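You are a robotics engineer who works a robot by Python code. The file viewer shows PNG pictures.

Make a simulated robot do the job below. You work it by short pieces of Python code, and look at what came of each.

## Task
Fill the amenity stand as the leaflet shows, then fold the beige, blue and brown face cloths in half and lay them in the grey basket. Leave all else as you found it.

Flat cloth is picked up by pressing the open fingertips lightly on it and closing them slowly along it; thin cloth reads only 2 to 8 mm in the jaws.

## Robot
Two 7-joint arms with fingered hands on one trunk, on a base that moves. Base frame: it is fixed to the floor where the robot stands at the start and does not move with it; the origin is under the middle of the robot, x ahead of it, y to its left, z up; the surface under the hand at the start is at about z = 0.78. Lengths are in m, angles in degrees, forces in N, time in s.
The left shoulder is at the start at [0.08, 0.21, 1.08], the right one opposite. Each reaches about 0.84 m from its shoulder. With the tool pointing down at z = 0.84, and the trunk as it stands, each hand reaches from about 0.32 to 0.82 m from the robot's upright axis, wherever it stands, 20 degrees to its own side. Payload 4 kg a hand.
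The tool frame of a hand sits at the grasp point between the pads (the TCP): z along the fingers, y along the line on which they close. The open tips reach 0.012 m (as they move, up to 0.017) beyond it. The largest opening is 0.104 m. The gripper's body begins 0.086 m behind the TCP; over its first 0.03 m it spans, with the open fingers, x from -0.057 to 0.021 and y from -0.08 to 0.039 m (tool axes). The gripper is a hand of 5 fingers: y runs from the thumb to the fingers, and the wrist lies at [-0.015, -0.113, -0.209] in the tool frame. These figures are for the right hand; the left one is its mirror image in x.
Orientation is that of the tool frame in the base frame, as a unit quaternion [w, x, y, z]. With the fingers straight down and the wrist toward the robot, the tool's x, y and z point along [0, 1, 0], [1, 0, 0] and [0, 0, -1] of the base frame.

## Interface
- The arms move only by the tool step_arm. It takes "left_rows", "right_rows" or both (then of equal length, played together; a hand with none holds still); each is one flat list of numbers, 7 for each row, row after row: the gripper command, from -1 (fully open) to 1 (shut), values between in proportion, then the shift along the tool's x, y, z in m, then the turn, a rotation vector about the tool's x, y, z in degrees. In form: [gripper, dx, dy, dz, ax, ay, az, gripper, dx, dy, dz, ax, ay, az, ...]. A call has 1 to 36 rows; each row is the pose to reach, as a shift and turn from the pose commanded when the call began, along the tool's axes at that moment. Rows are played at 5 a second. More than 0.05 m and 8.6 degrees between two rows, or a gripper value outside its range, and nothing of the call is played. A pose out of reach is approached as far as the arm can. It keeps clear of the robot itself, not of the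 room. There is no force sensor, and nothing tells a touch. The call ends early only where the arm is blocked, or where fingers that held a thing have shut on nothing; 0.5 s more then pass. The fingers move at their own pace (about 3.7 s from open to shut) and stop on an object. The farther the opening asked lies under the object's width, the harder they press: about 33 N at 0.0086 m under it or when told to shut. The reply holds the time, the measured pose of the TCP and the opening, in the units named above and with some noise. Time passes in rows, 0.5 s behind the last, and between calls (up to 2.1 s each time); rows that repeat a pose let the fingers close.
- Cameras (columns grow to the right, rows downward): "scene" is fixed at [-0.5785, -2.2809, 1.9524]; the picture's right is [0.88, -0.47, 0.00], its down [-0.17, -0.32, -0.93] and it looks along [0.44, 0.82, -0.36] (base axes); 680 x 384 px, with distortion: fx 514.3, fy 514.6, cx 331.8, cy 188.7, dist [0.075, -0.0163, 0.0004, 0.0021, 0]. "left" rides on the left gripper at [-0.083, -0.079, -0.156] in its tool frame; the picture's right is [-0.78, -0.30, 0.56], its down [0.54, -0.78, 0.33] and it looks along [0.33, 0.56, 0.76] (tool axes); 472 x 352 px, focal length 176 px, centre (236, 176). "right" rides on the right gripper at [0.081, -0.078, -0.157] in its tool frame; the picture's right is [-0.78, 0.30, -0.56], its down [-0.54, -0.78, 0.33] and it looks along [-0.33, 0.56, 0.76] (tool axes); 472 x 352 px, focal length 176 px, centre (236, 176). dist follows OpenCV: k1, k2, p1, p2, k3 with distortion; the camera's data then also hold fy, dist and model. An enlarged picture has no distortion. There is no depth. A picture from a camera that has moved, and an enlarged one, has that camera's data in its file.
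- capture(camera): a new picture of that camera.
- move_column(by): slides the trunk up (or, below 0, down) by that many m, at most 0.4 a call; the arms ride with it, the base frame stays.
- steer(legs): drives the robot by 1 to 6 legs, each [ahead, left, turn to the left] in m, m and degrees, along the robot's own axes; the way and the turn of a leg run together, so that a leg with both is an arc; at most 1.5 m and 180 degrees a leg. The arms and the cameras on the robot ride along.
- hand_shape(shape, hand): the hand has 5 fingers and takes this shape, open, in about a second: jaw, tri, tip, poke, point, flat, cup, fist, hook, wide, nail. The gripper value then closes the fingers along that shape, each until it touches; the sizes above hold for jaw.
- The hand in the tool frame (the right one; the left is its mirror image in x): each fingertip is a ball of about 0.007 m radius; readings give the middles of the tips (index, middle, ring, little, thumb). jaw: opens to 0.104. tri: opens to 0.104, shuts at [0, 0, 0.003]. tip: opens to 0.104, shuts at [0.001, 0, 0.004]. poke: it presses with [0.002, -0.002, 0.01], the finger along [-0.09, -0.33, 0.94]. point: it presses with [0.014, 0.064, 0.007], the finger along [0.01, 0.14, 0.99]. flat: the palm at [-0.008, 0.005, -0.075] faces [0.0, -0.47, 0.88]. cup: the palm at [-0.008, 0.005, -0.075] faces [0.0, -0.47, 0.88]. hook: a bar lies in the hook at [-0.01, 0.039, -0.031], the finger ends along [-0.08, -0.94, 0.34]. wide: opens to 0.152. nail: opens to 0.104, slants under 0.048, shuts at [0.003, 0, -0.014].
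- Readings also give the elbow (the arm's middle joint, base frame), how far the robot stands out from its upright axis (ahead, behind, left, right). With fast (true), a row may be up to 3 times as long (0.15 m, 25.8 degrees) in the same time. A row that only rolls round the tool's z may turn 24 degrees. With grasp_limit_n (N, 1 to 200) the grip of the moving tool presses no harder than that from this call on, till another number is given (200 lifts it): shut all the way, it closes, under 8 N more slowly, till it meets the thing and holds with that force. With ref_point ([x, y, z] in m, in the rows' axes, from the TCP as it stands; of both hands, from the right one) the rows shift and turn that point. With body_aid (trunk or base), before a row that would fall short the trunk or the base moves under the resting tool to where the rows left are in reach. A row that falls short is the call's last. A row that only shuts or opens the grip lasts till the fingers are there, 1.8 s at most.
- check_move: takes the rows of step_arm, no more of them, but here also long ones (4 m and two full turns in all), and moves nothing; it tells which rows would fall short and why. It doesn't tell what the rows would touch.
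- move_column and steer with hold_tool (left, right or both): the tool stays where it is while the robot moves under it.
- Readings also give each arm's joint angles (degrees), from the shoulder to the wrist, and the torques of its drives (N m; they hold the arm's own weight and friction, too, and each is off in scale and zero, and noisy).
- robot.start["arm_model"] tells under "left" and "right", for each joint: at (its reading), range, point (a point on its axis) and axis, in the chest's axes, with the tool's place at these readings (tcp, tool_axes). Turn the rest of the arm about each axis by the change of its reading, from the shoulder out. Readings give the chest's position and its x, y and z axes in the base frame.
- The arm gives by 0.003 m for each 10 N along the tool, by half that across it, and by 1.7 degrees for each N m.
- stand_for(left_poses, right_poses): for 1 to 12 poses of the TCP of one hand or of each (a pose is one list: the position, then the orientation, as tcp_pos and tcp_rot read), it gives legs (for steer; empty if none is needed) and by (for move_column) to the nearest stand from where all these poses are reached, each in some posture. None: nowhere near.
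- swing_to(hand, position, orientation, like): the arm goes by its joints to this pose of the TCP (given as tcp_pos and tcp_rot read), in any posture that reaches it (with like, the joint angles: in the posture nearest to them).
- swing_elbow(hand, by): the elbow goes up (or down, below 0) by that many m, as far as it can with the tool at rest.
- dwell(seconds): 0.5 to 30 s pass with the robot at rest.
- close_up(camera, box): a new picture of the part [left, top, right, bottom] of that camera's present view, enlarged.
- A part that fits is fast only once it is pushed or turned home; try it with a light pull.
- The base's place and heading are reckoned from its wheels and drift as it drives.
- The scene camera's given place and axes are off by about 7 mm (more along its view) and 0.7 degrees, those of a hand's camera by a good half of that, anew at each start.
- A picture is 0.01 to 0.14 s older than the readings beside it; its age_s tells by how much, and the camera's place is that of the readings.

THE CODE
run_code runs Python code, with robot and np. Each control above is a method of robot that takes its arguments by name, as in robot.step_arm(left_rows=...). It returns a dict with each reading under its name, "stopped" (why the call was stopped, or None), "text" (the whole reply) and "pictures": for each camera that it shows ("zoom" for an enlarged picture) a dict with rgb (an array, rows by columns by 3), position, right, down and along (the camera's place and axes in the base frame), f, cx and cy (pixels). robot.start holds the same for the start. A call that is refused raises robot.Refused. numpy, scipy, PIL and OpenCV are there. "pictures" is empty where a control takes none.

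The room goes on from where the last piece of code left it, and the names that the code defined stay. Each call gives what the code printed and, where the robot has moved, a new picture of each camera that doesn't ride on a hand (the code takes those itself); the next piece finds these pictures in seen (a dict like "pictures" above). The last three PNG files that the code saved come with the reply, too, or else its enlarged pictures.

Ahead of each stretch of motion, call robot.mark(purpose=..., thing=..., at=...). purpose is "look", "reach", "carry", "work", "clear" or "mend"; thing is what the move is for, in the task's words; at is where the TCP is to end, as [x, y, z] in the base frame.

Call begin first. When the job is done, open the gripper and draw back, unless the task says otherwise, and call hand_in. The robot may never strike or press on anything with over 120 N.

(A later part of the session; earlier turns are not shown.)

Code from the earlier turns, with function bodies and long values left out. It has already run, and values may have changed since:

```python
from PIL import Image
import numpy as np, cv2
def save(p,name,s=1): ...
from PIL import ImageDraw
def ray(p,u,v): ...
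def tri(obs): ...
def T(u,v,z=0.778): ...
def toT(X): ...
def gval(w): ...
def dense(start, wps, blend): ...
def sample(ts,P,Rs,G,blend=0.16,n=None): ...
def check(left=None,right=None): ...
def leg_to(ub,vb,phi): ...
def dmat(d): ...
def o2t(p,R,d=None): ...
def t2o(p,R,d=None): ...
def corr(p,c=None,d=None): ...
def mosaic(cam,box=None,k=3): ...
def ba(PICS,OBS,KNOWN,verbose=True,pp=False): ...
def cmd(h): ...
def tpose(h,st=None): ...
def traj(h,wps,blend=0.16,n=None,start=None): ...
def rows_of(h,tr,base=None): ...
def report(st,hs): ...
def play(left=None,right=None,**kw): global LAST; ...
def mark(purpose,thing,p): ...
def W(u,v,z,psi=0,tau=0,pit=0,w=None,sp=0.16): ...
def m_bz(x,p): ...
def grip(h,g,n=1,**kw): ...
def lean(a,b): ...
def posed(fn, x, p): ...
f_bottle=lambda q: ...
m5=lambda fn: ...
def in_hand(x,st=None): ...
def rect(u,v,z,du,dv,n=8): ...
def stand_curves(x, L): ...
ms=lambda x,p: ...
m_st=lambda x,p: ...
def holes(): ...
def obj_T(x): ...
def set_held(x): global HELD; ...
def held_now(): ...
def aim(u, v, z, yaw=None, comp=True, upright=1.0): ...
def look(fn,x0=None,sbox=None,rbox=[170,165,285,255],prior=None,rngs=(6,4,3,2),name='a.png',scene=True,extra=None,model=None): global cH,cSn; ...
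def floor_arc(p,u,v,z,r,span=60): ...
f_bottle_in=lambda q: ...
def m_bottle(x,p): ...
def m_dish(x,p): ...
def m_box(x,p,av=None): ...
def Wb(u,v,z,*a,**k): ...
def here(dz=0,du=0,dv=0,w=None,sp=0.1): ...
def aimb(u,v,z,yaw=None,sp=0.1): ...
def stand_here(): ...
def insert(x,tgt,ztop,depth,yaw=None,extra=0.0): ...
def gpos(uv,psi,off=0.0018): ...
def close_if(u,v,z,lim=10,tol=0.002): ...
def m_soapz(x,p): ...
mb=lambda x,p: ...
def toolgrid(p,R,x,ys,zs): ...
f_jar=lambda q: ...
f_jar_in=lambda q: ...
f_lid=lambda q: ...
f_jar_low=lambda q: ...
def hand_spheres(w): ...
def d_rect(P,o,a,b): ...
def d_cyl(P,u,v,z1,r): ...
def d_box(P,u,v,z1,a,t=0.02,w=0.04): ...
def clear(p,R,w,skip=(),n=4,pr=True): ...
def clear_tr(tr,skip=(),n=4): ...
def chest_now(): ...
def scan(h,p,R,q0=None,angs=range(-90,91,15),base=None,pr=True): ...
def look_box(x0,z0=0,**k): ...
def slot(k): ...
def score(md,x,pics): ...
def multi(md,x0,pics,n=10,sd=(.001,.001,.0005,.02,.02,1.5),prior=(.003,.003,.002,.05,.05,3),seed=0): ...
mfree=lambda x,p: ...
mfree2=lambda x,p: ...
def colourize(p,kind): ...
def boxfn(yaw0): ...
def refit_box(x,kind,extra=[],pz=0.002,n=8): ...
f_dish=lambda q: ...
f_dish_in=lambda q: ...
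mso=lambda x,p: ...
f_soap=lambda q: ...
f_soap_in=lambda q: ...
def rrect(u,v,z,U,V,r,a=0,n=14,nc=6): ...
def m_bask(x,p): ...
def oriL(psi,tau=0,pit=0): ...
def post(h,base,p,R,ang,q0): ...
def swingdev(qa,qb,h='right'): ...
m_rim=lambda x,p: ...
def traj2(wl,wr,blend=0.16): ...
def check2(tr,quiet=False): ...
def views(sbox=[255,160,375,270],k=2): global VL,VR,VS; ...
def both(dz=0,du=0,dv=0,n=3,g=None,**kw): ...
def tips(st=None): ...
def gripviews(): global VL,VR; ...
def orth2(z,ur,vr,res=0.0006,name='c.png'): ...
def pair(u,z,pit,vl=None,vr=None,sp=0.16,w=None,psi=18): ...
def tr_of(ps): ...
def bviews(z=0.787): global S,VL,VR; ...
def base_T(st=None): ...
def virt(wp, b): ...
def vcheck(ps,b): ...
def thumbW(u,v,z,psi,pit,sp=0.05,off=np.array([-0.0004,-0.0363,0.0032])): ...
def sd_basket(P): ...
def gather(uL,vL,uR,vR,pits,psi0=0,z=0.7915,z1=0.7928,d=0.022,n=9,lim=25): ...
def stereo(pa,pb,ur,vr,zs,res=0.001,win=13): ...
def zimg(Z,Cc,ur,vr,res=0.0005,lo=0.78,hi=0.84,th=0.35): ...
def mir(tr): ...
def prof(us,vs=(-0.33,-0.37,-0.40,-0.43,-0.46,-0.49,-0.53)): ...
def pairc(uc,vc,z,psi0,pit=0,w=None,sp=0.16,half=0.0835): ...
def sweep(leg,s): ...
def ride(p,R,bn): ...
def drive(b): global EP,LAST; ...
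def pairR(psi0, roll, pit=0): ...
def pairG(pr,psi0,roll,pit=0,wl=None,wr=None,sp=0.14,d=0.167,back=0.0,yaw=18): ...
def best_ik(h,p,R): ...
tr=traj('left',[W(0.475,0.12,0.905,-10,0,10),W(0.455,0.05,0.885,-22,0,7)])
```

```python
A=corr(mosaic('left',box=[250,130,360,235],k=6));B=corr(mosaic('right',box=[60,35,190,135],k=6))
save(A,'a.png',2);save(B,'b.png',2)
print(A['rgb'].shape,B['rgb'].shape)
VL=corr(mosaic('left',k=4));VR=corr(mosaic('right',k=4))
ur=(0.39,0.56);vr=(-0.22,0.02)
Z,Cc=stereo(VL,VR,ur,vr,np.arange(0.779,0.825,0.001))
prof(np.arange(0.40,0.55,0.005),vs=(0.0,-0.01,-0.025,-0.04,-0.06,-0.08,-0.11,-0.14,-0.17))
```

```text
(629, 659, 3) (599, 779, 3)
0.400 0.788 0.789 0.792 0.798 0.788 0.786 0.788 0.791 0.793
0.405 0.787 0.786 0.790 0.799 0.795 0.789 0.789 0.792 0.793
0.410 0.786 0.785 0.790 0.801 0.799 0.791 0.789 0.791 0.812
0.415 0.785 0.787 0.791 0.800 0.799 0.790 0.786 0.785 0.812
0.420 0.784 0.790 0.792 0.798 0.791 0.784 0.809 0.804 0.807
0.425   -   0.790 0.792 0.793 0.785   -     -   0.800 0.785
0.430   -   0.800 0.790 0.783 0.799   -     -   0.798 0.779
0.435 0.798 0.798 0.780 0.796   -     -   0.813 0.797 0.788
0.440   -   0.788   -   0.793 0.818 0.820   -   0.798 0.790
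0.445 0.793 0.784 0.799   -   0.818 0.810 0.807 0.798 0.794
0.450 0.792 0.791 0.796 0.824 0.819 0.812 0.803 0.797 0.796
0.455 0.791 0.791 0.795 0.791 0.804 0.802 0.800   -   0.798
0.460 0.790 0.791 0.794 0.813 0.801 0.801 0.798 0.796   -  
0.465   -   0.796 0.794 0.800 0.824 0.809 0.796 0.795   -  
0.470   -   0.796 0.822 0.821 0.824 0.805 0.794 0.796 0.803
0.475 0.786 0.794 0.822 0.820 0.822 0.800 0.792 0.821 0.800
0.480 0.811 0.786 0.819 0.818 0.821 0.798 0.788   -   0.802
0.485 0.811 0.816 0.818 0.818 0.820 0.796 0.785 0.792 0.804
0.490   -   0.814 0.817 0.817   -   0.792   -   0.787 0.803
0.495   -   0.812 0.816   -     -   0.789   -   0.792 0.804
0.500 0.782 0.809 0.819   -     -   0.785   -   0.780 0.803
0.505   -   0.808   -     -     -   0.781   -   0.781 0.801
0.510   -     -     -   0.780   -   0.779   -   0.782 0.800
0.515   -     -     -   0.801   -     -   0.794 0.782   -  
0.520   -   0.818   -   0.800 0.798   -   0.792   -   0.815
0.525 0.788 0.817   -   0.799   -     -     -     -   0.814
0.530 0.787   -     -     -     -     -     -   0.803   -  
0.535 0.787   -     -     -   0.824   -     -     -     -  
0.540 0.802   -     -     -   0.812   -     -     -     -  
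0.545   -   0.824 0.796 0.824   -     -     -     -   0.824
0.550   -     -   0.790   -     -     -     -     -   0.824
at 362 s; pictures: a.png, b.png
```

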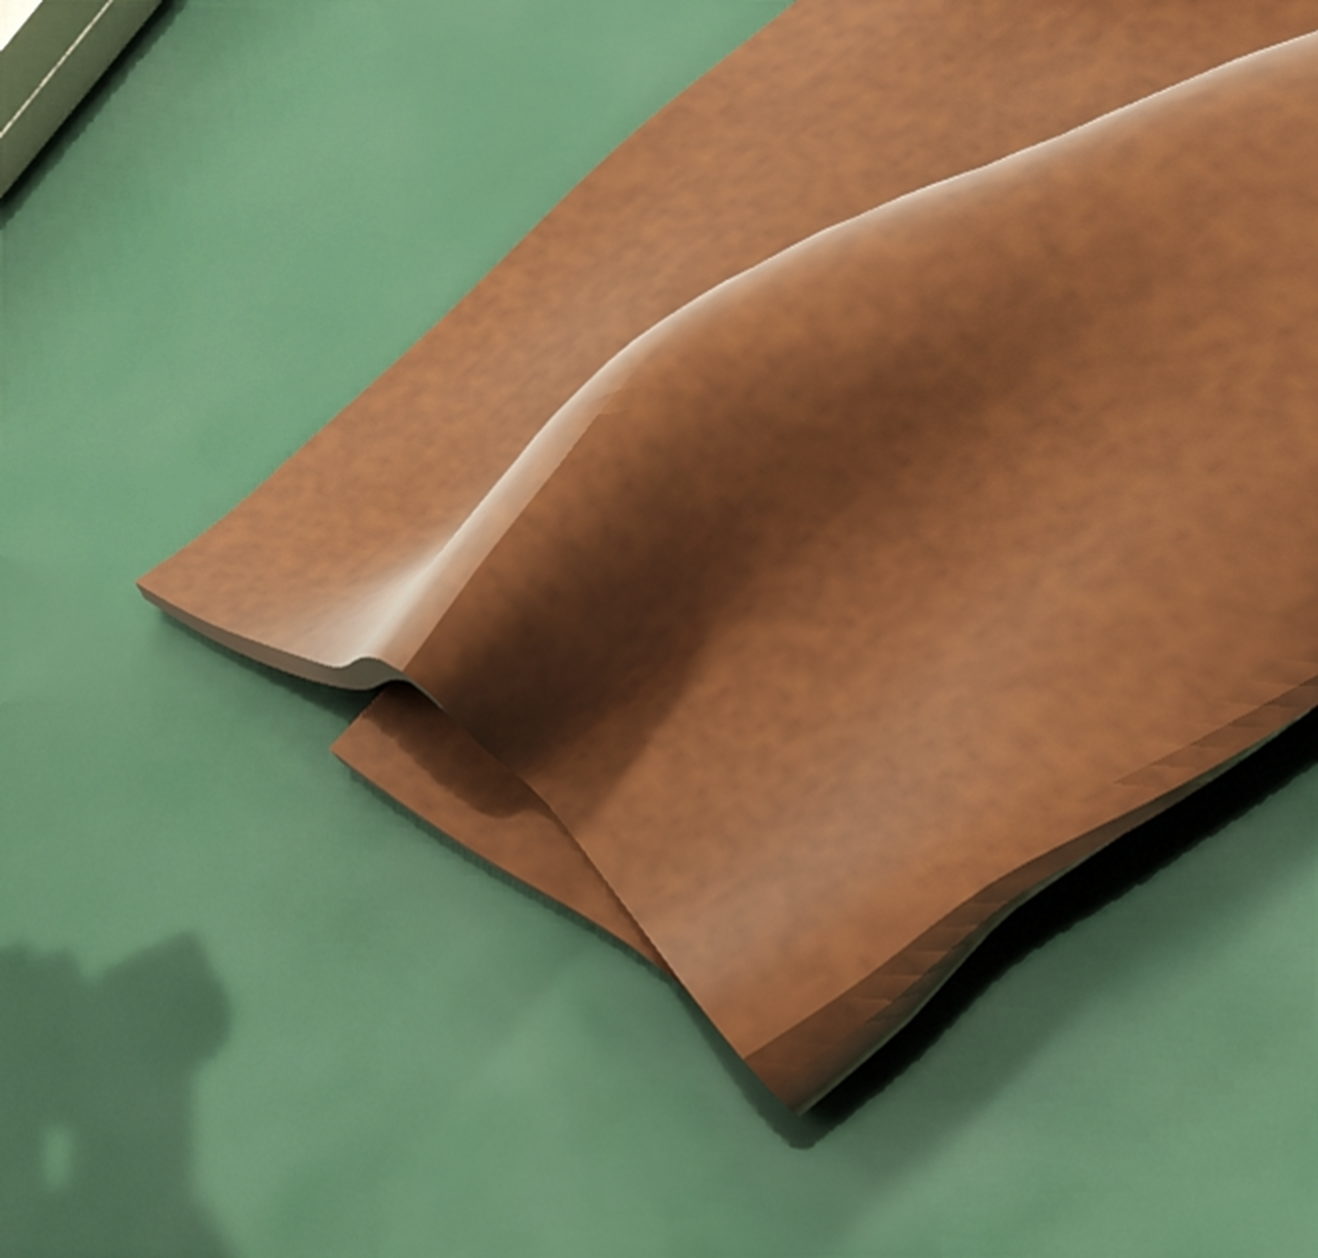

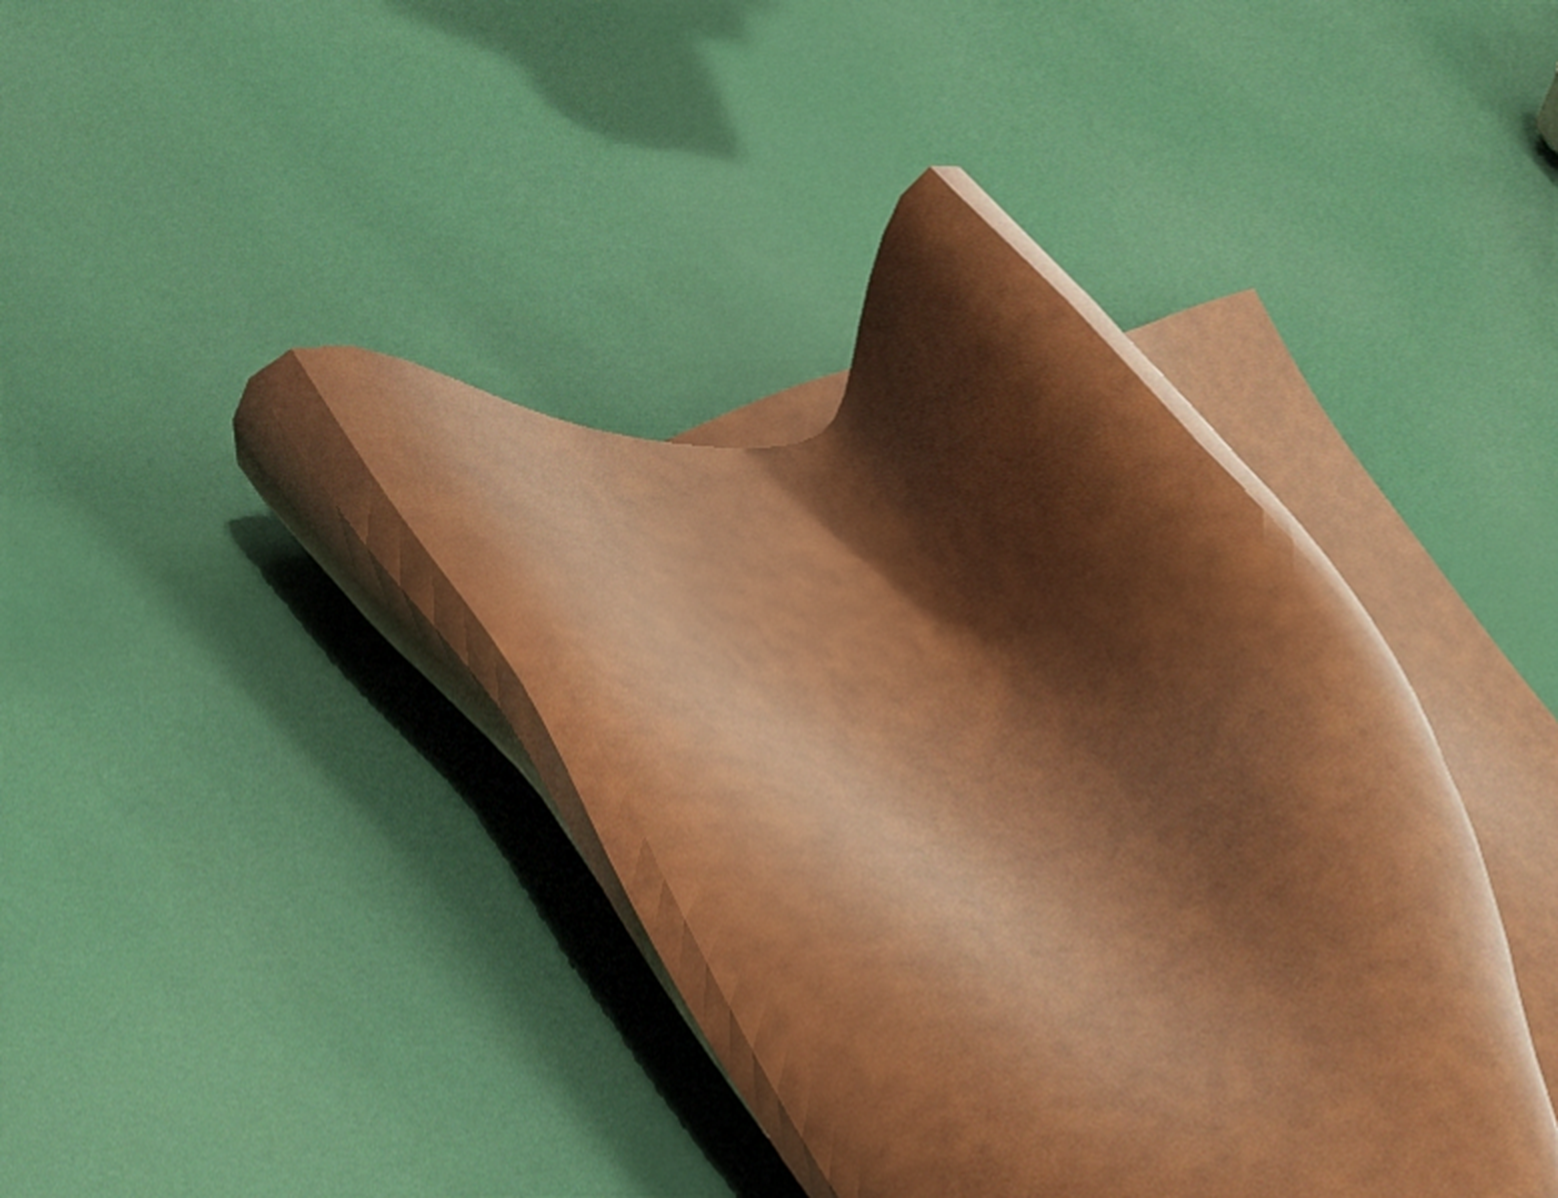

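```python
ca=np.array([(365,657),(402,670),(440,708),(490,755),(520,778),(550,808),(590,860),(630,915),(670,975),(710,1020),(745,1055),(800,1112)])/2
cb=np.array([(960,168),(932,167),(900,200),(880,245),(862,310),(848,380),(835,420),(810,438),(760,448),(670,440),(580,425),(480,392),(400,358),(350,347),(295,351),(250,378),(235,415),(238,460),(270,505)])/2
def dens(c,n=30): return np.vstack([np.linspace(c[i],c[i+1],n,endpoint=False) for i in range(len(c)-1)]+[c[-1:]])
db=dens(cb);pts=[]
for a in ca:
    r=[tri([(A,*a),(B,*b)]) for b in db]
    e=np.array([x[1][0] for x in r]);idx=[i for i in range(len(e)) if e[i]==e[max(0,i-10):i+11].min()]
    print(a*2,[(toT(r[i][0]).round(4).tolist(),round(e[i]*1000,1),(db[i]*2).round().tolist()) for i in idx if e[i]<0.002])
X,e=tri([(A,69,292),(B,627,144.5)]);print('corner',toT(X),e)
X,e=tri([(A,201,335),(B,466,83.5)]);print('ridge',toT(X),e)
X,e=tri([(A,372.5,527.5),(B,147.5,175.5)]);print('crease',toT(X),e)
o,d=ray(A,165.5,374);print('lower corner',toT(o+d*(0.7845-o[2])/d[2]))
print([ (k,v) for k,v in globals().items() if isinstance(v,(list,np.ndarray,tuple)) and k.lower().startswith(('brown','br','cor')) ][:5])
```

```text
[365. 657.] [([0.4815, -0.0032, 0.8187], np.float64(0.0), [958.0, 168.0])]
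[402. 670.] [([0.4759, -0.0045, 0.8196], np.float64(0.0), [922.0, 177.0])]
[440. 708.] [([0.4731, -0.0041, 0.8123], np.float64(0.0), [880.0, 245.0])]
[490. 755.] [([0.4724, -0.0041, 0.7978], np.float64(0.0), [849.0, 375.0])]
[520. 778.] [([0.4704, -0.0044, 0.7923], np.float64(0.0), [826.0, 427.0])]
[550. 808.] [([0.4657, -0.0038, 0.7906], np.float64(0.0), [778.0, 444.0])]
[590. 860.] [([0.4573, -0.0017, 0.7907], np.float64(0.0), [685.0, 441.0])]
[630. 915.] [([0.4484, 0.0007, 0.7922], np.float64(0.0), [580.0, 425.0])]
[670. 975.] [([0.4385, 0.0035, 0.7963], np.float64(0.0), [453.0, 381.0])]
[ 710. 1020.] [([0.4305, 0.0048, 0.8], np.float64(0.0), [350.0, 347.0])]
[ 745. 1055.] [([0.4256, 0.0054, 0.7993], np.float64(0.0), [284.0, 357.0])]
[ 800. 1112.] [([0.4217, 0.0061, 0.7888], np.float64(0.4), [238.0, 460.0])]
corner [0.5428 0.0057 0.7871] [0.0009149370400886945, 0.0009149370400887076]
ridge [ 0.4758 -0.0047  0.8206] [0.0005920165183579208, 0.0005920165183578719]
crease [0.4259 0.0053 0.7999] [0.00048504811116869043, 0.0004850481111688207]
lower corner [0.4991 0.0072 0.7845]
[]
at 362 s; pictures: none, as the robot has not moved
```

```python
import time
def sim2(x0,Tt,c=0.0165,pins=None,balls=None,mu_f=0.7,mu_c=0.9,mu_b=1.2,dt=1.5e-4,rec=0.25,floor=lambda u:0*u):
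    x=x0.copy();n=len(x);ds=0.25/(n-1);v=np.zeros_like(x);g=9.81;ks=g*0.25/0.01/ds**2;kb=g*c**3/ds**3;kc=4e6*0.25;r=0.002
    I,J=np.meshgrid(np.arange(n),np.arange(n-1),indexing='ij');ok=(np.abs(I-J-0.5)>2);out=[];ns=int(Tt/dt)
    for s in range(ns):
        t=s*dt
        e=x[1:]-x[:-1];l=np.hypot(e[:,0],e[:,1]);tg=e/l[:,None];nr=np.c_[-tg[:,1],tg[:,0]]
        dv=v[1:]-v[:-1]
        f=(ks*(l-ds)+300*(dv*tg).sum(1))[:,None]*tg
        th=np.arctan2(tg[:-1,0]*tg[1:,1]-tg[:-1,1]*tg[1:,0],(tg[:-1]*tg[1:]).sum(1));M=np.r_[0,kb*ds*th,0]
        f=f+((M[:-1]-M[1:])/l)[:,None]*nr
        F=np.zeros_like(x);F[:-1]+=f;F[1:]-=f;F[:,1]-=g;F-=25*v
        if s%20==0:
            mid=(x[1:]+x[:-1])/2;D=np.hypot(x[:,None,0]-mid[None,:,0],x[:,None,1]-mid[None,:,1]);D[~ok]=1
            jj=D.argmin(1);ii=np.nonzero(D[np.arange(n),jj]<0.007)[0];jj=jj[ii]
        pen=np.maximum(r+floor(x[:,0])-x[:,1],0);Nf=np.maximum(kc*pen-300*v[:,1]*(pen>0),0);F[:,1]+=Nf
        if len(ii):
            a=np.clip(((x[ii]-x[jj])*tg[jj]).sum(1)/l[jj],0,1)[:,None];d=x[ii]-(x[jj]*(1-a)+x[jj+1]*a);dl=np.hypot(d[:,0],d[:,1])+1e-9;nn=d/dl[:,None]
            Nc=kc*0.5*np.maximum(2*r-dl,0);fc=Nc[:,None]*nn
            np.add.at(F,ii,fc);np.add.at(F,jj,-fc*(1-a));np.add.at(F,jj+1,-fc*a)
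        bl=[]
        if balls:
            for b,b2 in zip(balls(t),balls(t+dt)):
                d=x-b;dl=np.hypot(d[:,0],d[:,1]);nb=d/dl[:,None];Nb=kc*np.maximum(0.009-dl,0);F+=Nb[:,None]*nb;bl.append((nb,Nb,(b2-b)/dt))
        v=v+dt*F
        if len(ii):
            tt=np.c_[-nn[:,1],nn[:,0]];vr_=((v[ii]-(v[jj]*(1-a)+v[jj+1]*a))*tt).sum(1);p=-np.clip(vr_*0.3,-mu_c*Nc*dt,mu_c*Nc*dt)[:,None]*tt
            np.add.at(v,ii,p);np.add.at(v,jj,-p*(1-a));np.add.at(v,jj+1,-p*a)
        for nb,Nb,vb in bl:
            tt=np.c_[-nb[:,1],nb[:,0]];v-=np.clip(((v-vb)*tt).sum(1),-mu_b*Nb*dt,mu_b*Nb*dt)[:,None]*tt
        v[:,0]-=np.clip(v[:,0],-mu_f*Nf*dt,mu_f*Nf*dt)
        if pins:
            for i,p in pins(t).items(): v[i]=(p-x[i])/dt*0.2
        x=x+dt*v
        if s%int(rec/dt)==0: out.append(x.copy())
    out.append(x.copy());return out
def draw2(runs,name='a.png',ur=(0.34,0.62),h=0.10,k=2200):
    ims=[]
    for out in runs:
        I=Image.new('RGB',(int((ur[1]-ur[0])*k),int(h*k)),'white');d=ImageDraw.Draw(I)
        for u in np.arange(np.ceil(ur[0]/0.02)*0.02,ur[1],0.02): d.line([((u-ur[0])*k,0),((u-ur[0])*k,I.height)],fill=(225,225,225));d.text(((u-ur[0])*k,0),'%.2f'%u,fill='red')
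        for j,x in enumerate(out):
            s=j/max(1,len(out)-1);col=(int(255*s),int(160*(1-s)),int(255*(1-s)))
            P=[((p[0]-ur[0])*k,I.height-5-p[1]*k) for p in x];d.line(P,fill=col,width=3 if j==len(out)-1 else 1);m=P[len(P)//2];d.ellipse([m[0]-3,m[1]-3,m[0]+3,m[1]+3],fill='black')
        ims.append(np.array(I))
    while len(ims)%3: ims.append(ims[0]*0+255)
    Image.fromarray(np.vstack([np.hstack(ims[i:i+3]) for i in range(0,len(ims),3)])).save(name)
pp=np.array([(0.498,.002),(0.428,.002),(0.420,.004),(0.417,.010),(0.421,.016),(0.43,.017),(0.448,.009),(0.463,.007),(0.471,.012),(0.474,.03),(0.479,.036),(0.484,.03),(0.487,.012),(0.497,.006),(0.51,.002),(0.56,.002)])
sl=np.r_[0,np.cumsum(np.linalg.norm(np.diff(pp,axis=0),axis=1))];ss=np.linspace(0,0.25,51);x0=np.c_[np.interp(ss,sl,pp[:,0]),np.interp(ss,sl,pp[:,1])]
t0=time.time();runs=[sim2(x0,0.8,c=c_) for c_ in (0.012,0.0145,0.017)];print(time.time()-t0)
draw2(runs)
```

```text
3.7084221839904785
at 362 s; pictures: a.png
```

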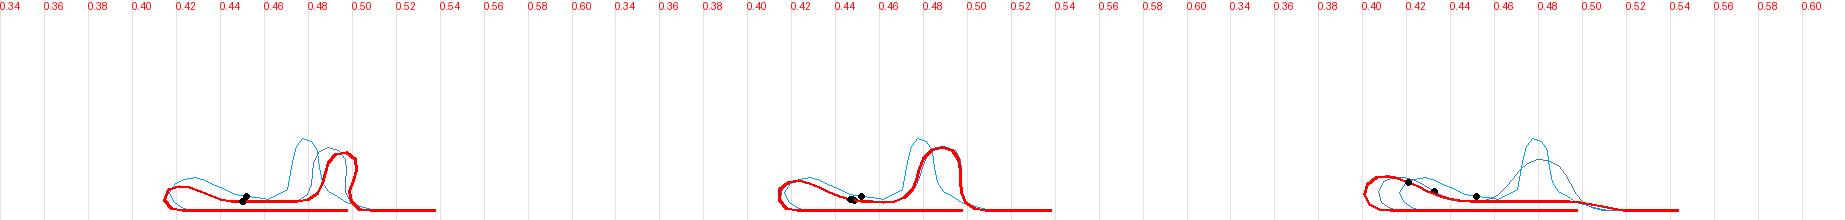

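```python
xs=sim2(x0,0.6,c=0.015)[-1];xs[:,0]-=0.0
ap=xs[:,1].argmax();print(ap,xs[ap])
def mk(keys):
    K=np.array(keys)
    def balls(t):
        u,z,w=[np.interp(t,K[:,0],K[:,i]) for i in(1,2,3)]
        return [np.array([u-w/2-0.007,z]),np.array([u+w/2+0.007,z])]
    return balls,K[-1,0]
u0=xs[ap,0];runs=[]
for path in ([(u0-0.02,0.04),(u0-0.042,0.025)],[(u0-0.015,0.055),(u0-0.048,0.025)],[(u0-0.03,0.045),(u0-0.055,0.02)]):
    keys=[(0,u0,0.018,0.04),(0.4,u0,0.018,0.0068),(0.9,*path[0],0.0068),(1.4,*path[1],0.0068),(1.6,*path[1],0.0068),(1.9,*path[1],0.04),(2.2,path[1][0],0.07,0.04),(2.6,path[1][0],0.07,0.04)]
    b,Tt=mk(keys);o=sim2(xs,Tt,c=0.015,balls=b,rec=0.2);runs+=[o[:3],o[3:9],o[8:]]
draw2(runs)
```

```text
36 [0.4886 0.0316]
at 362 s; pictures: a.png
```

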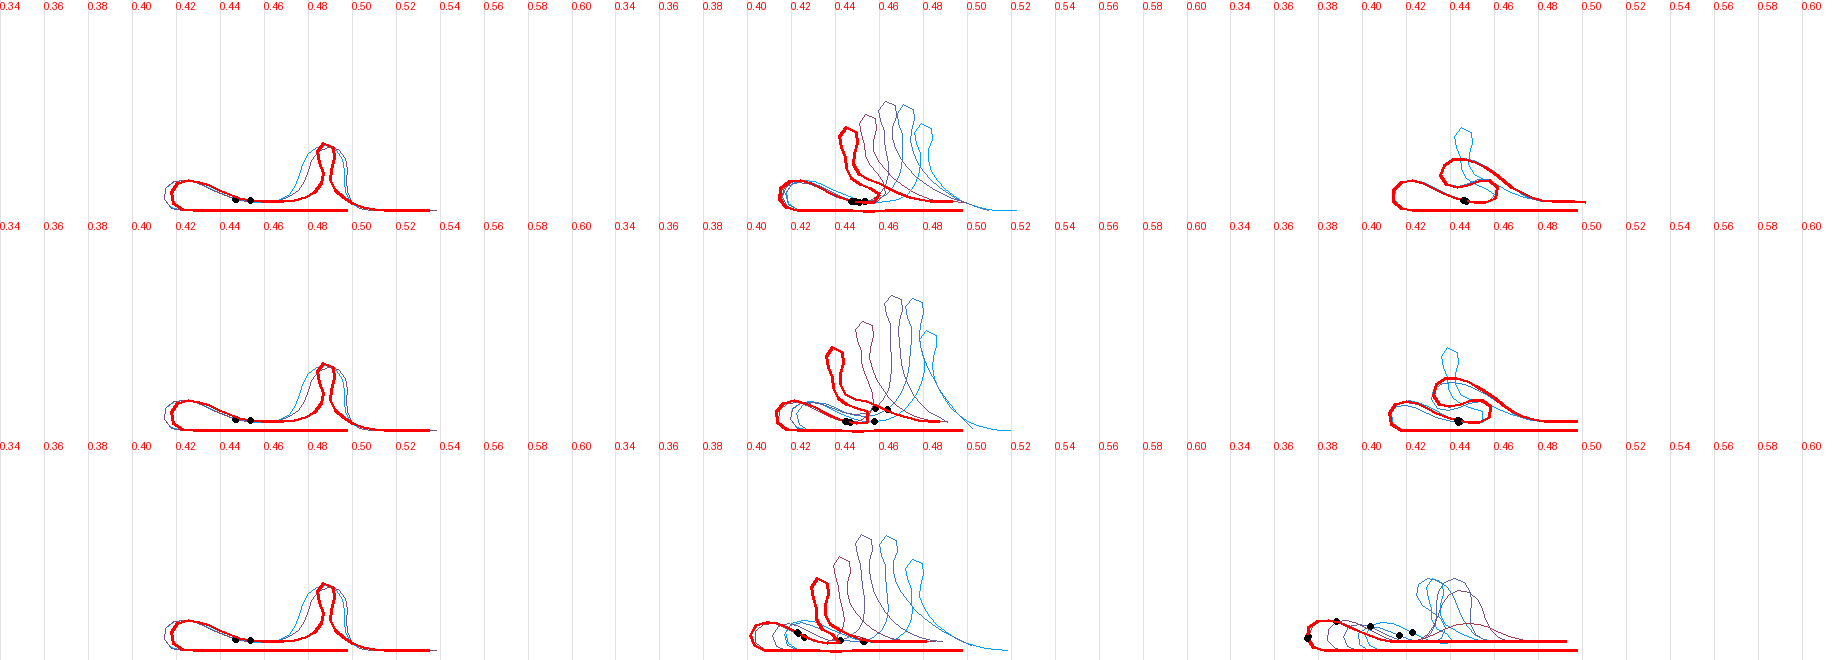

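```python
runs=[];t0=time.time()
for c_,mc in ((0.013,1.2),(0.015,0.9),(0.015,1.5),(0.017,1.5)):
    xs=sim2(x0,0.5,c=c_,mu_c=mc)[-1];u0=xs[xs[:,1].argmax(),0]
    z=0.018;du=-0.040
    keys=[(0,u0,z,0.04),(0.4,u0,z,0.0068),(1.2,u0+du,z,0.0068),(1.3,u0+du,z,0.0068),(1.7,u0+du-0.008,z,0.03),(2.0,u0+du-0.008,0.07,0.03),(2.6,u0+du,0.07,0.03)]
    b,Tt=mk(keys);o=sim2(xs,Tt,c=c_,mu_c=mc,balls=b,rec=0.2);runs+=[o[:3],o[2:7],o[7:]]
draw2(runs,h=0.06);print(time.time()-t0)
```

```text
23.096825122833252
at 362 s; pictures: a.png
```

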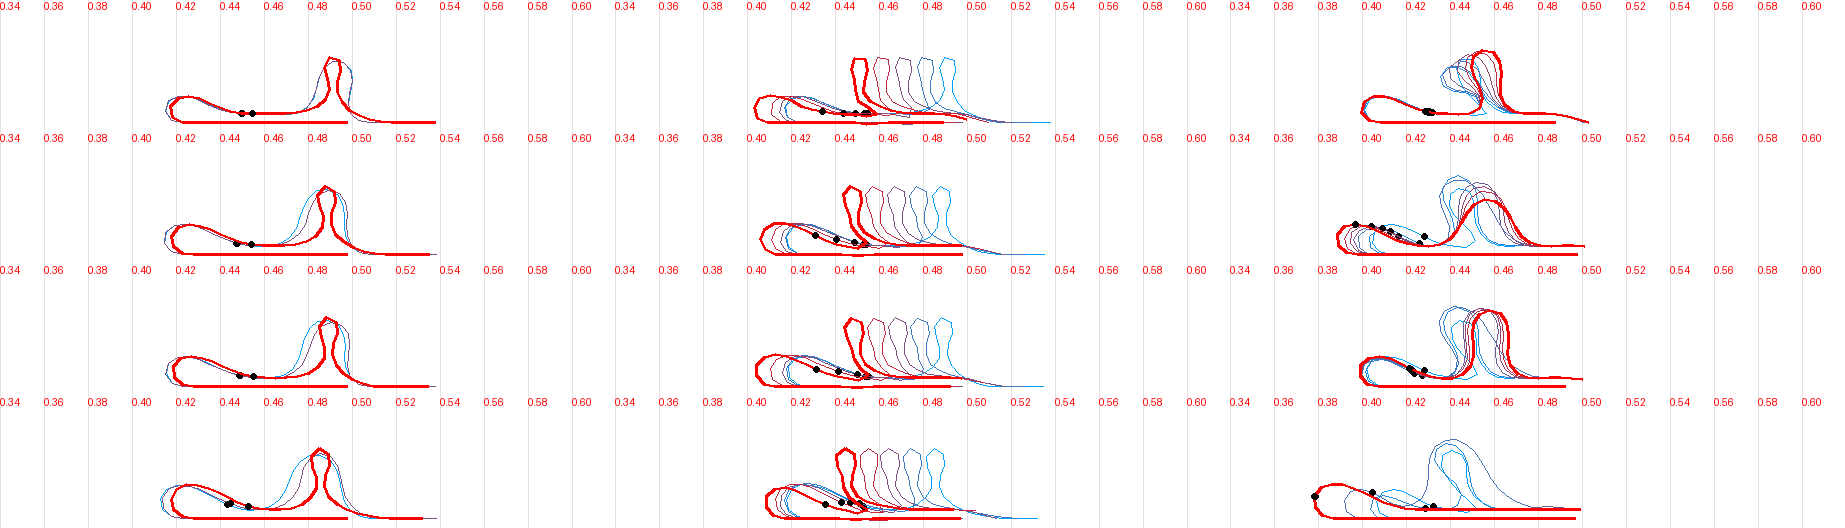

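```python
for w_ in (0.06,0.005):
    N_,Sx=hand_spheres(w_);print(w_,[(n,s.round(3).tolist()) for n,s in zip(N_,Sx) if s[2]>-0.04 and n[:2] in('th','in')])
print(set(N_))
print({k:(j['range']) for k,j in enumerate(robot.start['arm_model']['left']['joints'])} if 'joints' in robot.start['arm_model']['left'] else robot.start['arm_model']['left'])
runs=[];t0=time.time()
def mk1(keys):
    K=np.array(keys)
    return (lambda t:[np.array([np.interp(t,K[:,0],K[:,i]) for i in(1,2)])]),K[-1,0]
for c_,mc,z in ((0.013,1.2,0.0165),(0.015,1.5,0.0165),(0.015,1.5,0.0185),(0.015,1.5,0.0148)):
    xs=sim2(x0,0.5,c=c_,mu_c=mc)[-1]
    b,Tt=mk1([(0,0.447,0.03),(0.3,0.447,z),(1.1,0.405,z),(1.6,0.382,z-0.005),(1.8,0.372,0.008),(2.0,0.372,0.008)])
    o=sim2(xs,Tt,c=c_,mu_c=mc,balls=b,rec=0.2);runs+=[o]
draw2(runs,h=0.06);print(time.time()-t0)
```

```text
0.06 [('index0', [0.009, 0.038, 0.004, 0.008]), ('index0', [0.009, 0.041, -0.001, 0.008]), ('index0', [0.01, 0.045, -0.007, 0.008]), ('index0', [0.01, 0.048, -0.012, 0.008]), ('index1', [0.01, 0.048, -0.012, 0.008]), ('index1', [0.01, 0.049, -0.021, 0.008]), ('index1', [0.011, 0.049, -0.031, 0.009]), ('thumb0', [0.0, -0.038, 0.003, 0.009]), ('thumb0', [0.0, -0.04, -0.004, 0.009]), ('thumb0', [0.0, -0.043, -0.011, 0.01]), ('thumb0', [0.0, -0.046, -0.018, 0.01]), ('thumb1', [0.0, -0.046, -0.018, 0.01]), ('thumb1', [0.0, -0.046, -0.03, 0.011])]
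0.005 [('index0', [0.009, 0.01, 0.004, 0.008]), ('index0', [0.009, 0.014, -0.001, 0.008]), ('index0', [0.01, 0.017, -0.007, 0.008]), ('index0', [0.01, 0.021, -0.012, 0.008]), ('index1', [0.01, 0.021, -0.012, 0.008]), ('index1', [0.01, 0.027, -0.021, 0.008]), ('index1', [0.011, 0.034, -0.031, 0.009]), ('thumb0', [0.0, -0.01, 0.003, 0.009]), ('thumb0', [0.0, -0.013, -0.004, 0.009]), ('thumb0', [0.0, -0.015, -0.011, 0.01]), ('thumb0', [0.0, -0.018, -0.018, 0.01]), ('thumb1', [0.0, -0.018, -0.018, 0.01]), ('thumb1', [0.0, -0.026, -0.03, 0.011])]
{'body2', 'thumb2', 'cam0', 'ring2', 'body0', 'index0', 'index2', 'middle2', 'thumb0', 'body3', 'thumb1', 'little2', 'ring1', 'little1', 'ring0', 'middle0', 'index1', 'middle1', 'little0', 'body1'}
{'at': [58.01, 67.25, -49.54, 101.92, 53.61, -97.65, 20.64], 'range': [[-107.0, 107.0], [-66.0, 124.0], [-147.0, 147.0], [2.0, 147.0], [-164.0, 164.0], [-115.0, 115.0], [-172.0, 172.0]], 'point': [[0.0769, 0.2085, 0.0706], [0.0771, 0.2086, 0.0006], [0.1212, 0.279, -0.034], [0.2084, 0.4472, -0.1267], [0.2589, 0.3992, -0.0577], [0.3933, 0.3281, 0.0783], [0.4356, 0.3282, 0.0226]], 'axis': [[-0.0027, -0.0013, 1.0], [0.8481, -0.5298, 0.0016], [-0.4896, -0.7827, 0.3844], [0.3964, -0.5924, -0.7013], [-0.6588, 0.3485, -0.6667], [-0.2795, -0.9362, -0.2131], [-0.6046, -0.0008, 0.7966]], 'slides': [False, False, False, False, False, False, False], 'tcp': [0.5075, 0.3133, -0.1305], 'tool_axes': [[-0.0013, 1.0, 0.0001], [1.0, 0.0013, 0.0035], [0.0035, 0.0001, -1.0]]}
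18.39073872566223
at 362 s; pictures: a.png
```

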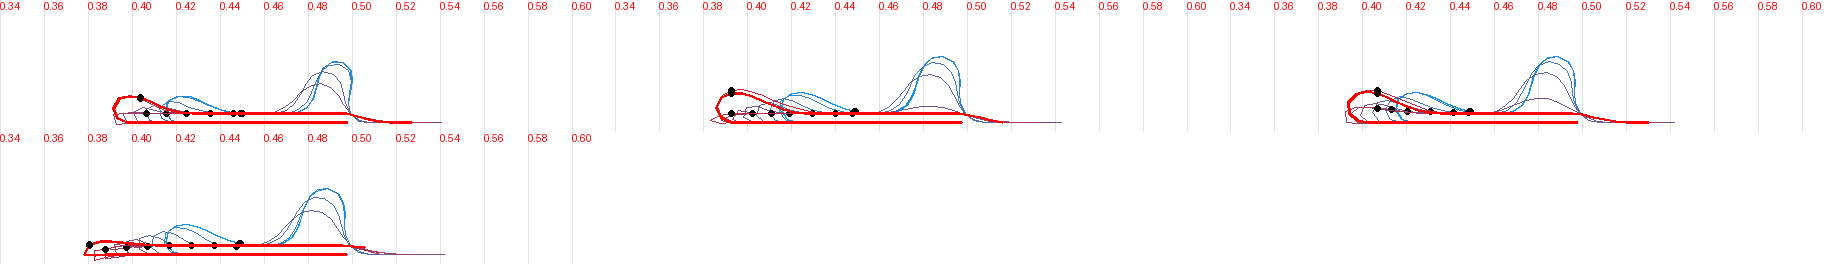

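```python
xs=sim2(x0,0.5,c=0.015,mu_c=1.2)[-1]
b,Tt=mk1([(0,0.447,0.03),(0.3,0.447,0.0168),(1.1,0.405,0.0168),(1.6,0.382,0.012),(1.8,0.372,0.008),(2.0,0.372,0.008)])
xf=sim2(xs,Tt,c=0.015,mu_c=1.2,balls=b,rec=0.2)[-1];un=xf[:,0].min();print(un)
def mk2(keys):
    K=np.array(keys)
    def balls(t):
        a,za,b,zb=[np.interp(t,K[:,0],K[:,i]) for i in(1,2,3,4)]
        return [np.array([a,za]),np.array([a-0.004,za+0.009]),np.array([a-0.007,za+0.019]),np.array([b,zb]),np.array([b+0.006,zb+0.009]),np.array([b+0.012,zb+0.018])]
    return balls,K[-1,0]
runs=[];t0=time.time()
for zf,mc,mf in ((0.0148,1.2,0.6),(0.0148,0.5,0.8),(0.0165,1.2,0.6)):
    a0=un-0.012;b0=un+0.052;m=un+0.012
    b,Tt=mk2([(0,a0,0.007,b0,0.025),(0.2,a0,0.007,b0,zf),(1.2,m-0.011,0.008,m+0.011,zf),(1.3,m-0.011,0.008,m+0.011,zf),(1.7,m+0.01,0.06,m+0.032,0.06+zf-0.008)])
    o=sim2(xf,Tt,c=0.015,mu_c=mc,mu_f=mf,balls=b,rec=0.2);runs+=[o[:5],o[4:8],o[-1:]]
draw2(runs,h=0.09);print(time.time()-t0)
```

```text
0.37807394499305885
15.39449167251587
at 362 s; pictures: a.png
```

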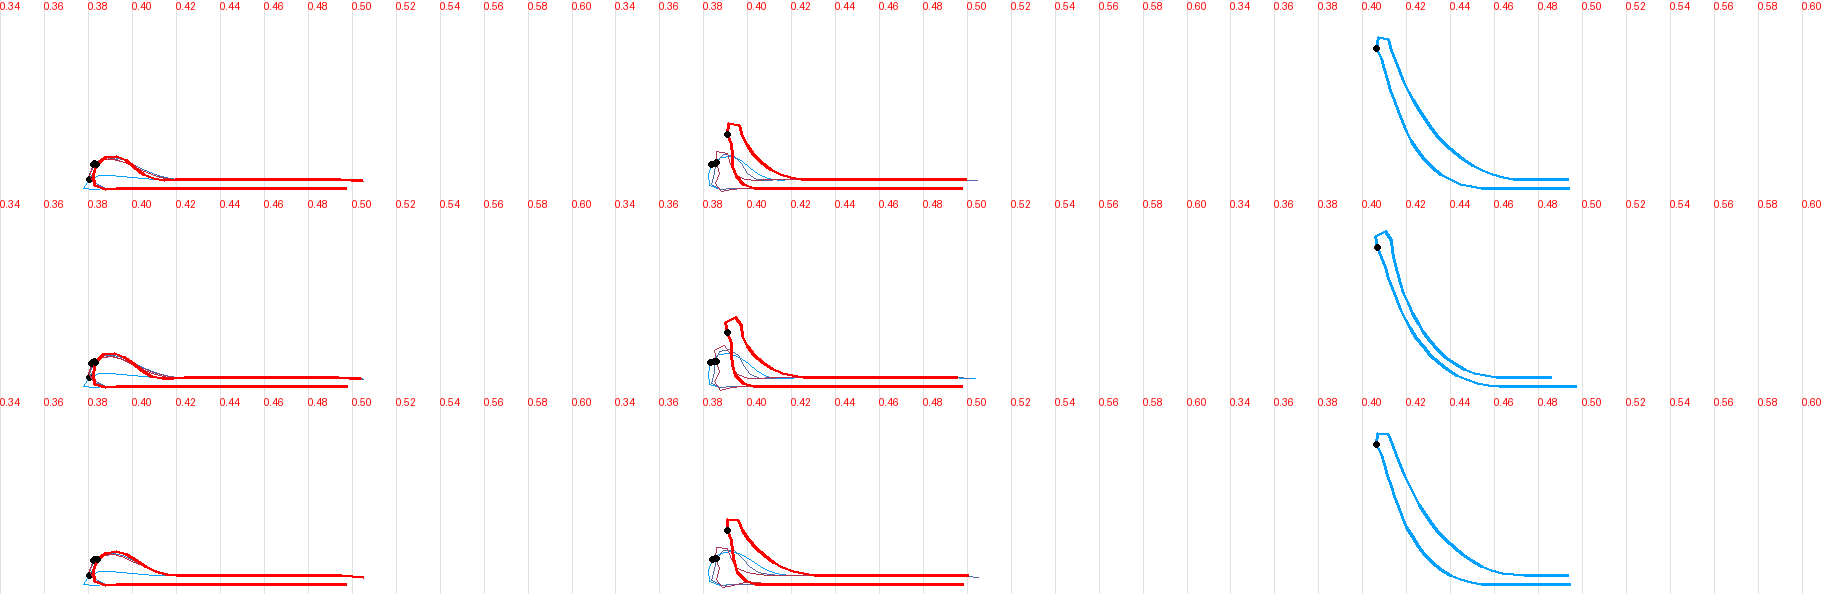

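```python
wp=[thumbW(0.452,-0.015,0.845,-16,18,sp=0.10),thumbW(0.453,-0.03,0.812,-16,20,sp=0.06),thumbW(0.450,-0.03,0.7985,-16,20,sp=0.04),thumbW(0.41,-0.031,0.798,-16,16,sp=0.03),thumbW(0.388,-0.032,0.7965,-16,12,sp=0.03),thumbW(0.370,-0.033,0.7945,-16,9,sp=0.03)]
tr=traj('left',wp,blend=0.12);print(len(tr));check2({'left':tr})
off_=np.array([-0.0004,-0.0363,0.0032])
for p,R,g in tr: print(toT(p+R@off_).round(4),toT(p+R@np.array([0,0.0355,0.0035])).round(4))
o=scan('left',wp[-1][0],wp[-1][1],angs=range(-45,76,15))
o=scan('left',wp[2][0],wp[2][1],angs=range(-45,76,15))
```

```text
25
['every row is in reach']
[0.4225 0.0612 0.8767] [0.4888 0.035  0.8854]
[0.4266 0.0503 0.8721] [0.493  0.0252 0.8828]
[0.4334 0.0326 0.8647] [0.4999 0.0092 0.8785]
[0.4405 0.0142 0.8571] [ 0.5069 -0.0073  0.874 ]
[ 0.4474 -0.0036  0.8493] [ 0.5135 -0.0233  0.8693]
[ 0.4516 -0.016   0.8402] [ 0.5173 -0.0346  0.8622]
[ 0.4525 -0.0221  0.8293] [ 0.518  -0.0405  0.8524]
[ 0.4527 -0.0269  0.8184] [ 0.5179 -0.0452  0.8422]
[ 0.4521 -0.0296  0.8089] [ 0.5172 -0.0479  0.8331]
[ 0.4501 -0.03    0.8018] [ 0.5152 -0.0483  0.826 ]
[ 0.4458 -0.0301  0.7987] [ 0.511  -0.0484  0.8224]
[ 0.4399 -0.0302  0.7984] [ 0.5053 -0.0486  0.8214]
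[ 0.4338 -0.0304  0.7983] [ 0.4995 -0.0488  0.8207]
[ 0.4278 -0.0305  0.7982] [ 0.4937 -0.049   0.8199]
[ 0.4218 -0.0307  0.7981] [ 0.4879 -0.0492  0.8191]
[ 0.4158 -0.0309  0.7981] [ 0.4821 -0.0495  0.8183]
[ 0.4097 -0.031   0.7979] [ 0.4763 -0.0497  0.8172]
[ 0.4037 -0.0313  0.7976] [ 0.4706 -0.05    0.8157]
[ 0.3977 -0.0316  0.7972] [ 0.4649 -0.0504  0.8139]
[ 0.3917 -0.0318  0.7967] [ 0.4592 -0.0508  0.8122]
[ 0.3857 -0.0321  0.7962] [ 0.4535 -0.0511  0.8104]
[ 0.3798 -0.0325  0.7956] [ 0.4478 -0.0515  0.8085]
[ 0.3741 -0.0328  0.795 ] [ 0.4423 -0.0519  0.8067]
[ 0.3706 -0.033   0.7946] [ 0.4389 -0.0521  0.8056]
[ 0.37   -0.033   0.7945] [ 0.4383 -0.0522  0.8054]
-45 [ 85. -46. -32. 129.  20. -68. -69.] elbow [ 0.06 -0.2   0.98] miss 0.000 0.000
-30 [ 67. -39. -25. 129.  21. -63. -55.] elbow [ 0.02 -0.15  0.96] miss 0.000 0.000
-15 [ 46. -34. -14. 129.  20. -58. -41.] elbow [-0.01 -0.08  0.94] miss 0.000 0.001
0 [ 21. -33.   0. 129.  18. -54. -25.] elbow [-0.03 -0.01  0.94] miss 0.000 0.001
15 [ -3. -34.  14. 129.  14. -50.  -9.] elbow [-0.02  0.06  0.94] miss 0.000 0.001
30 [-25. -39.  25. 129.   9. -47.   9.] elbow [-0.    0.13  0.96] miss 0.000 0.001
45 [-42. -46.  32. 129.   3. -46.  28.] elbow [0.03 0.19 0.98] miss 0.000 0.001
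60 [-57. -53.  35. 129.  -4. -46.  46.] elbow [0.07 0.24 1.01] miss 0.000 0.001
75 [-70. -61.  36. 129. -10. -48.  65.] elbow [0.13 0.27 1.05] miss 0.000 0.001
-45 [ 99. -40. -43. 120.  28. -66. -74.] elbow [ 0.11 -0.2   0.96] miss 0.000 0.000
-30 [ 82. -31. -37. 120.  29. -60. -61.] elbow [ 0.07 -0.14  0.93] miss 0.000 0.000
-15 [ 57. -25. -23. 120.  29. -53. -48.] elbow [ 0.04 -0.08  0.91] miss 0.000 0.000
0 [ 25. -22.   0. 120.  27. -47. -33.] elbow [ 0.02 -0.01  0.91] miss 0.000 0.001
15 [ -8. -25.  23. 120.  23. -42. -16.] elbow [0.02 0.06 0.91] miss 0.000 0.001
30 [-32. -31.  37. 120.  15. -37.   4.] elbow [0.03 0.12 0.93] miss 0.000 0.001
45 [-50. -40.  43. 120.   5. -35.  25.] elbow [0.06 0.18 0.96] miss 0.000 0.001
60 [-63. -49.  45. 120.  -6. -35.  48.] elbow [0.1  0.23 0.99] miss 0.000 0.001
75 [-74. -58.  45. 120. -16. -38.  70.] elbow [0.14 0.27 1.03] miss 0.000 0.001
at 362 s; pictures: scene
```

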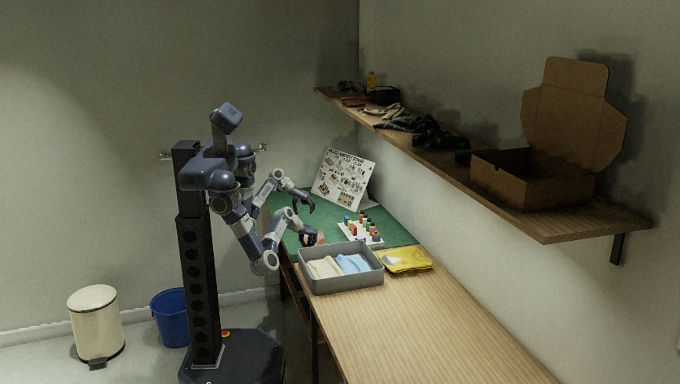

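```python
mark('work','brown face cloth',wp[-1][0])
st=play(left=tr)
gripviews(); orth2(0.787,(0.34,0.62),(-0.30,0.06)); tips()
```

```text
left t 368.4 tcpT [ 0.4031 -0.0425  0.8028] err mm [-1.  -0.2 -0.5] deg [-0.01  0.05  0.03] w 0.0583 q [72.3, -41.7, -26.4, 129.8, 21.5, -64.1, -60.2] elbowT [ 0.03 -0.16  0.97]
left [[0.4358, -0.0612, 0.805], [0.4406, -0.0446, 0.8056], [0.3688, -0.0318, 0.7943]] [-1.36, -4.31, -0.73, 6.15, 0.97, 0.44, 0.19]
right [[0.4131, -0.1986, 0.8116], [0.4168, -0.2142, 0.8119], [0.4013, -0.2101, 0.8105]] [0.46, 6.65, 2.71, 4.63, -0.72, 0.91, -0.05]
at 368 s; pictures: scene, a.png, b.png, c.png
```

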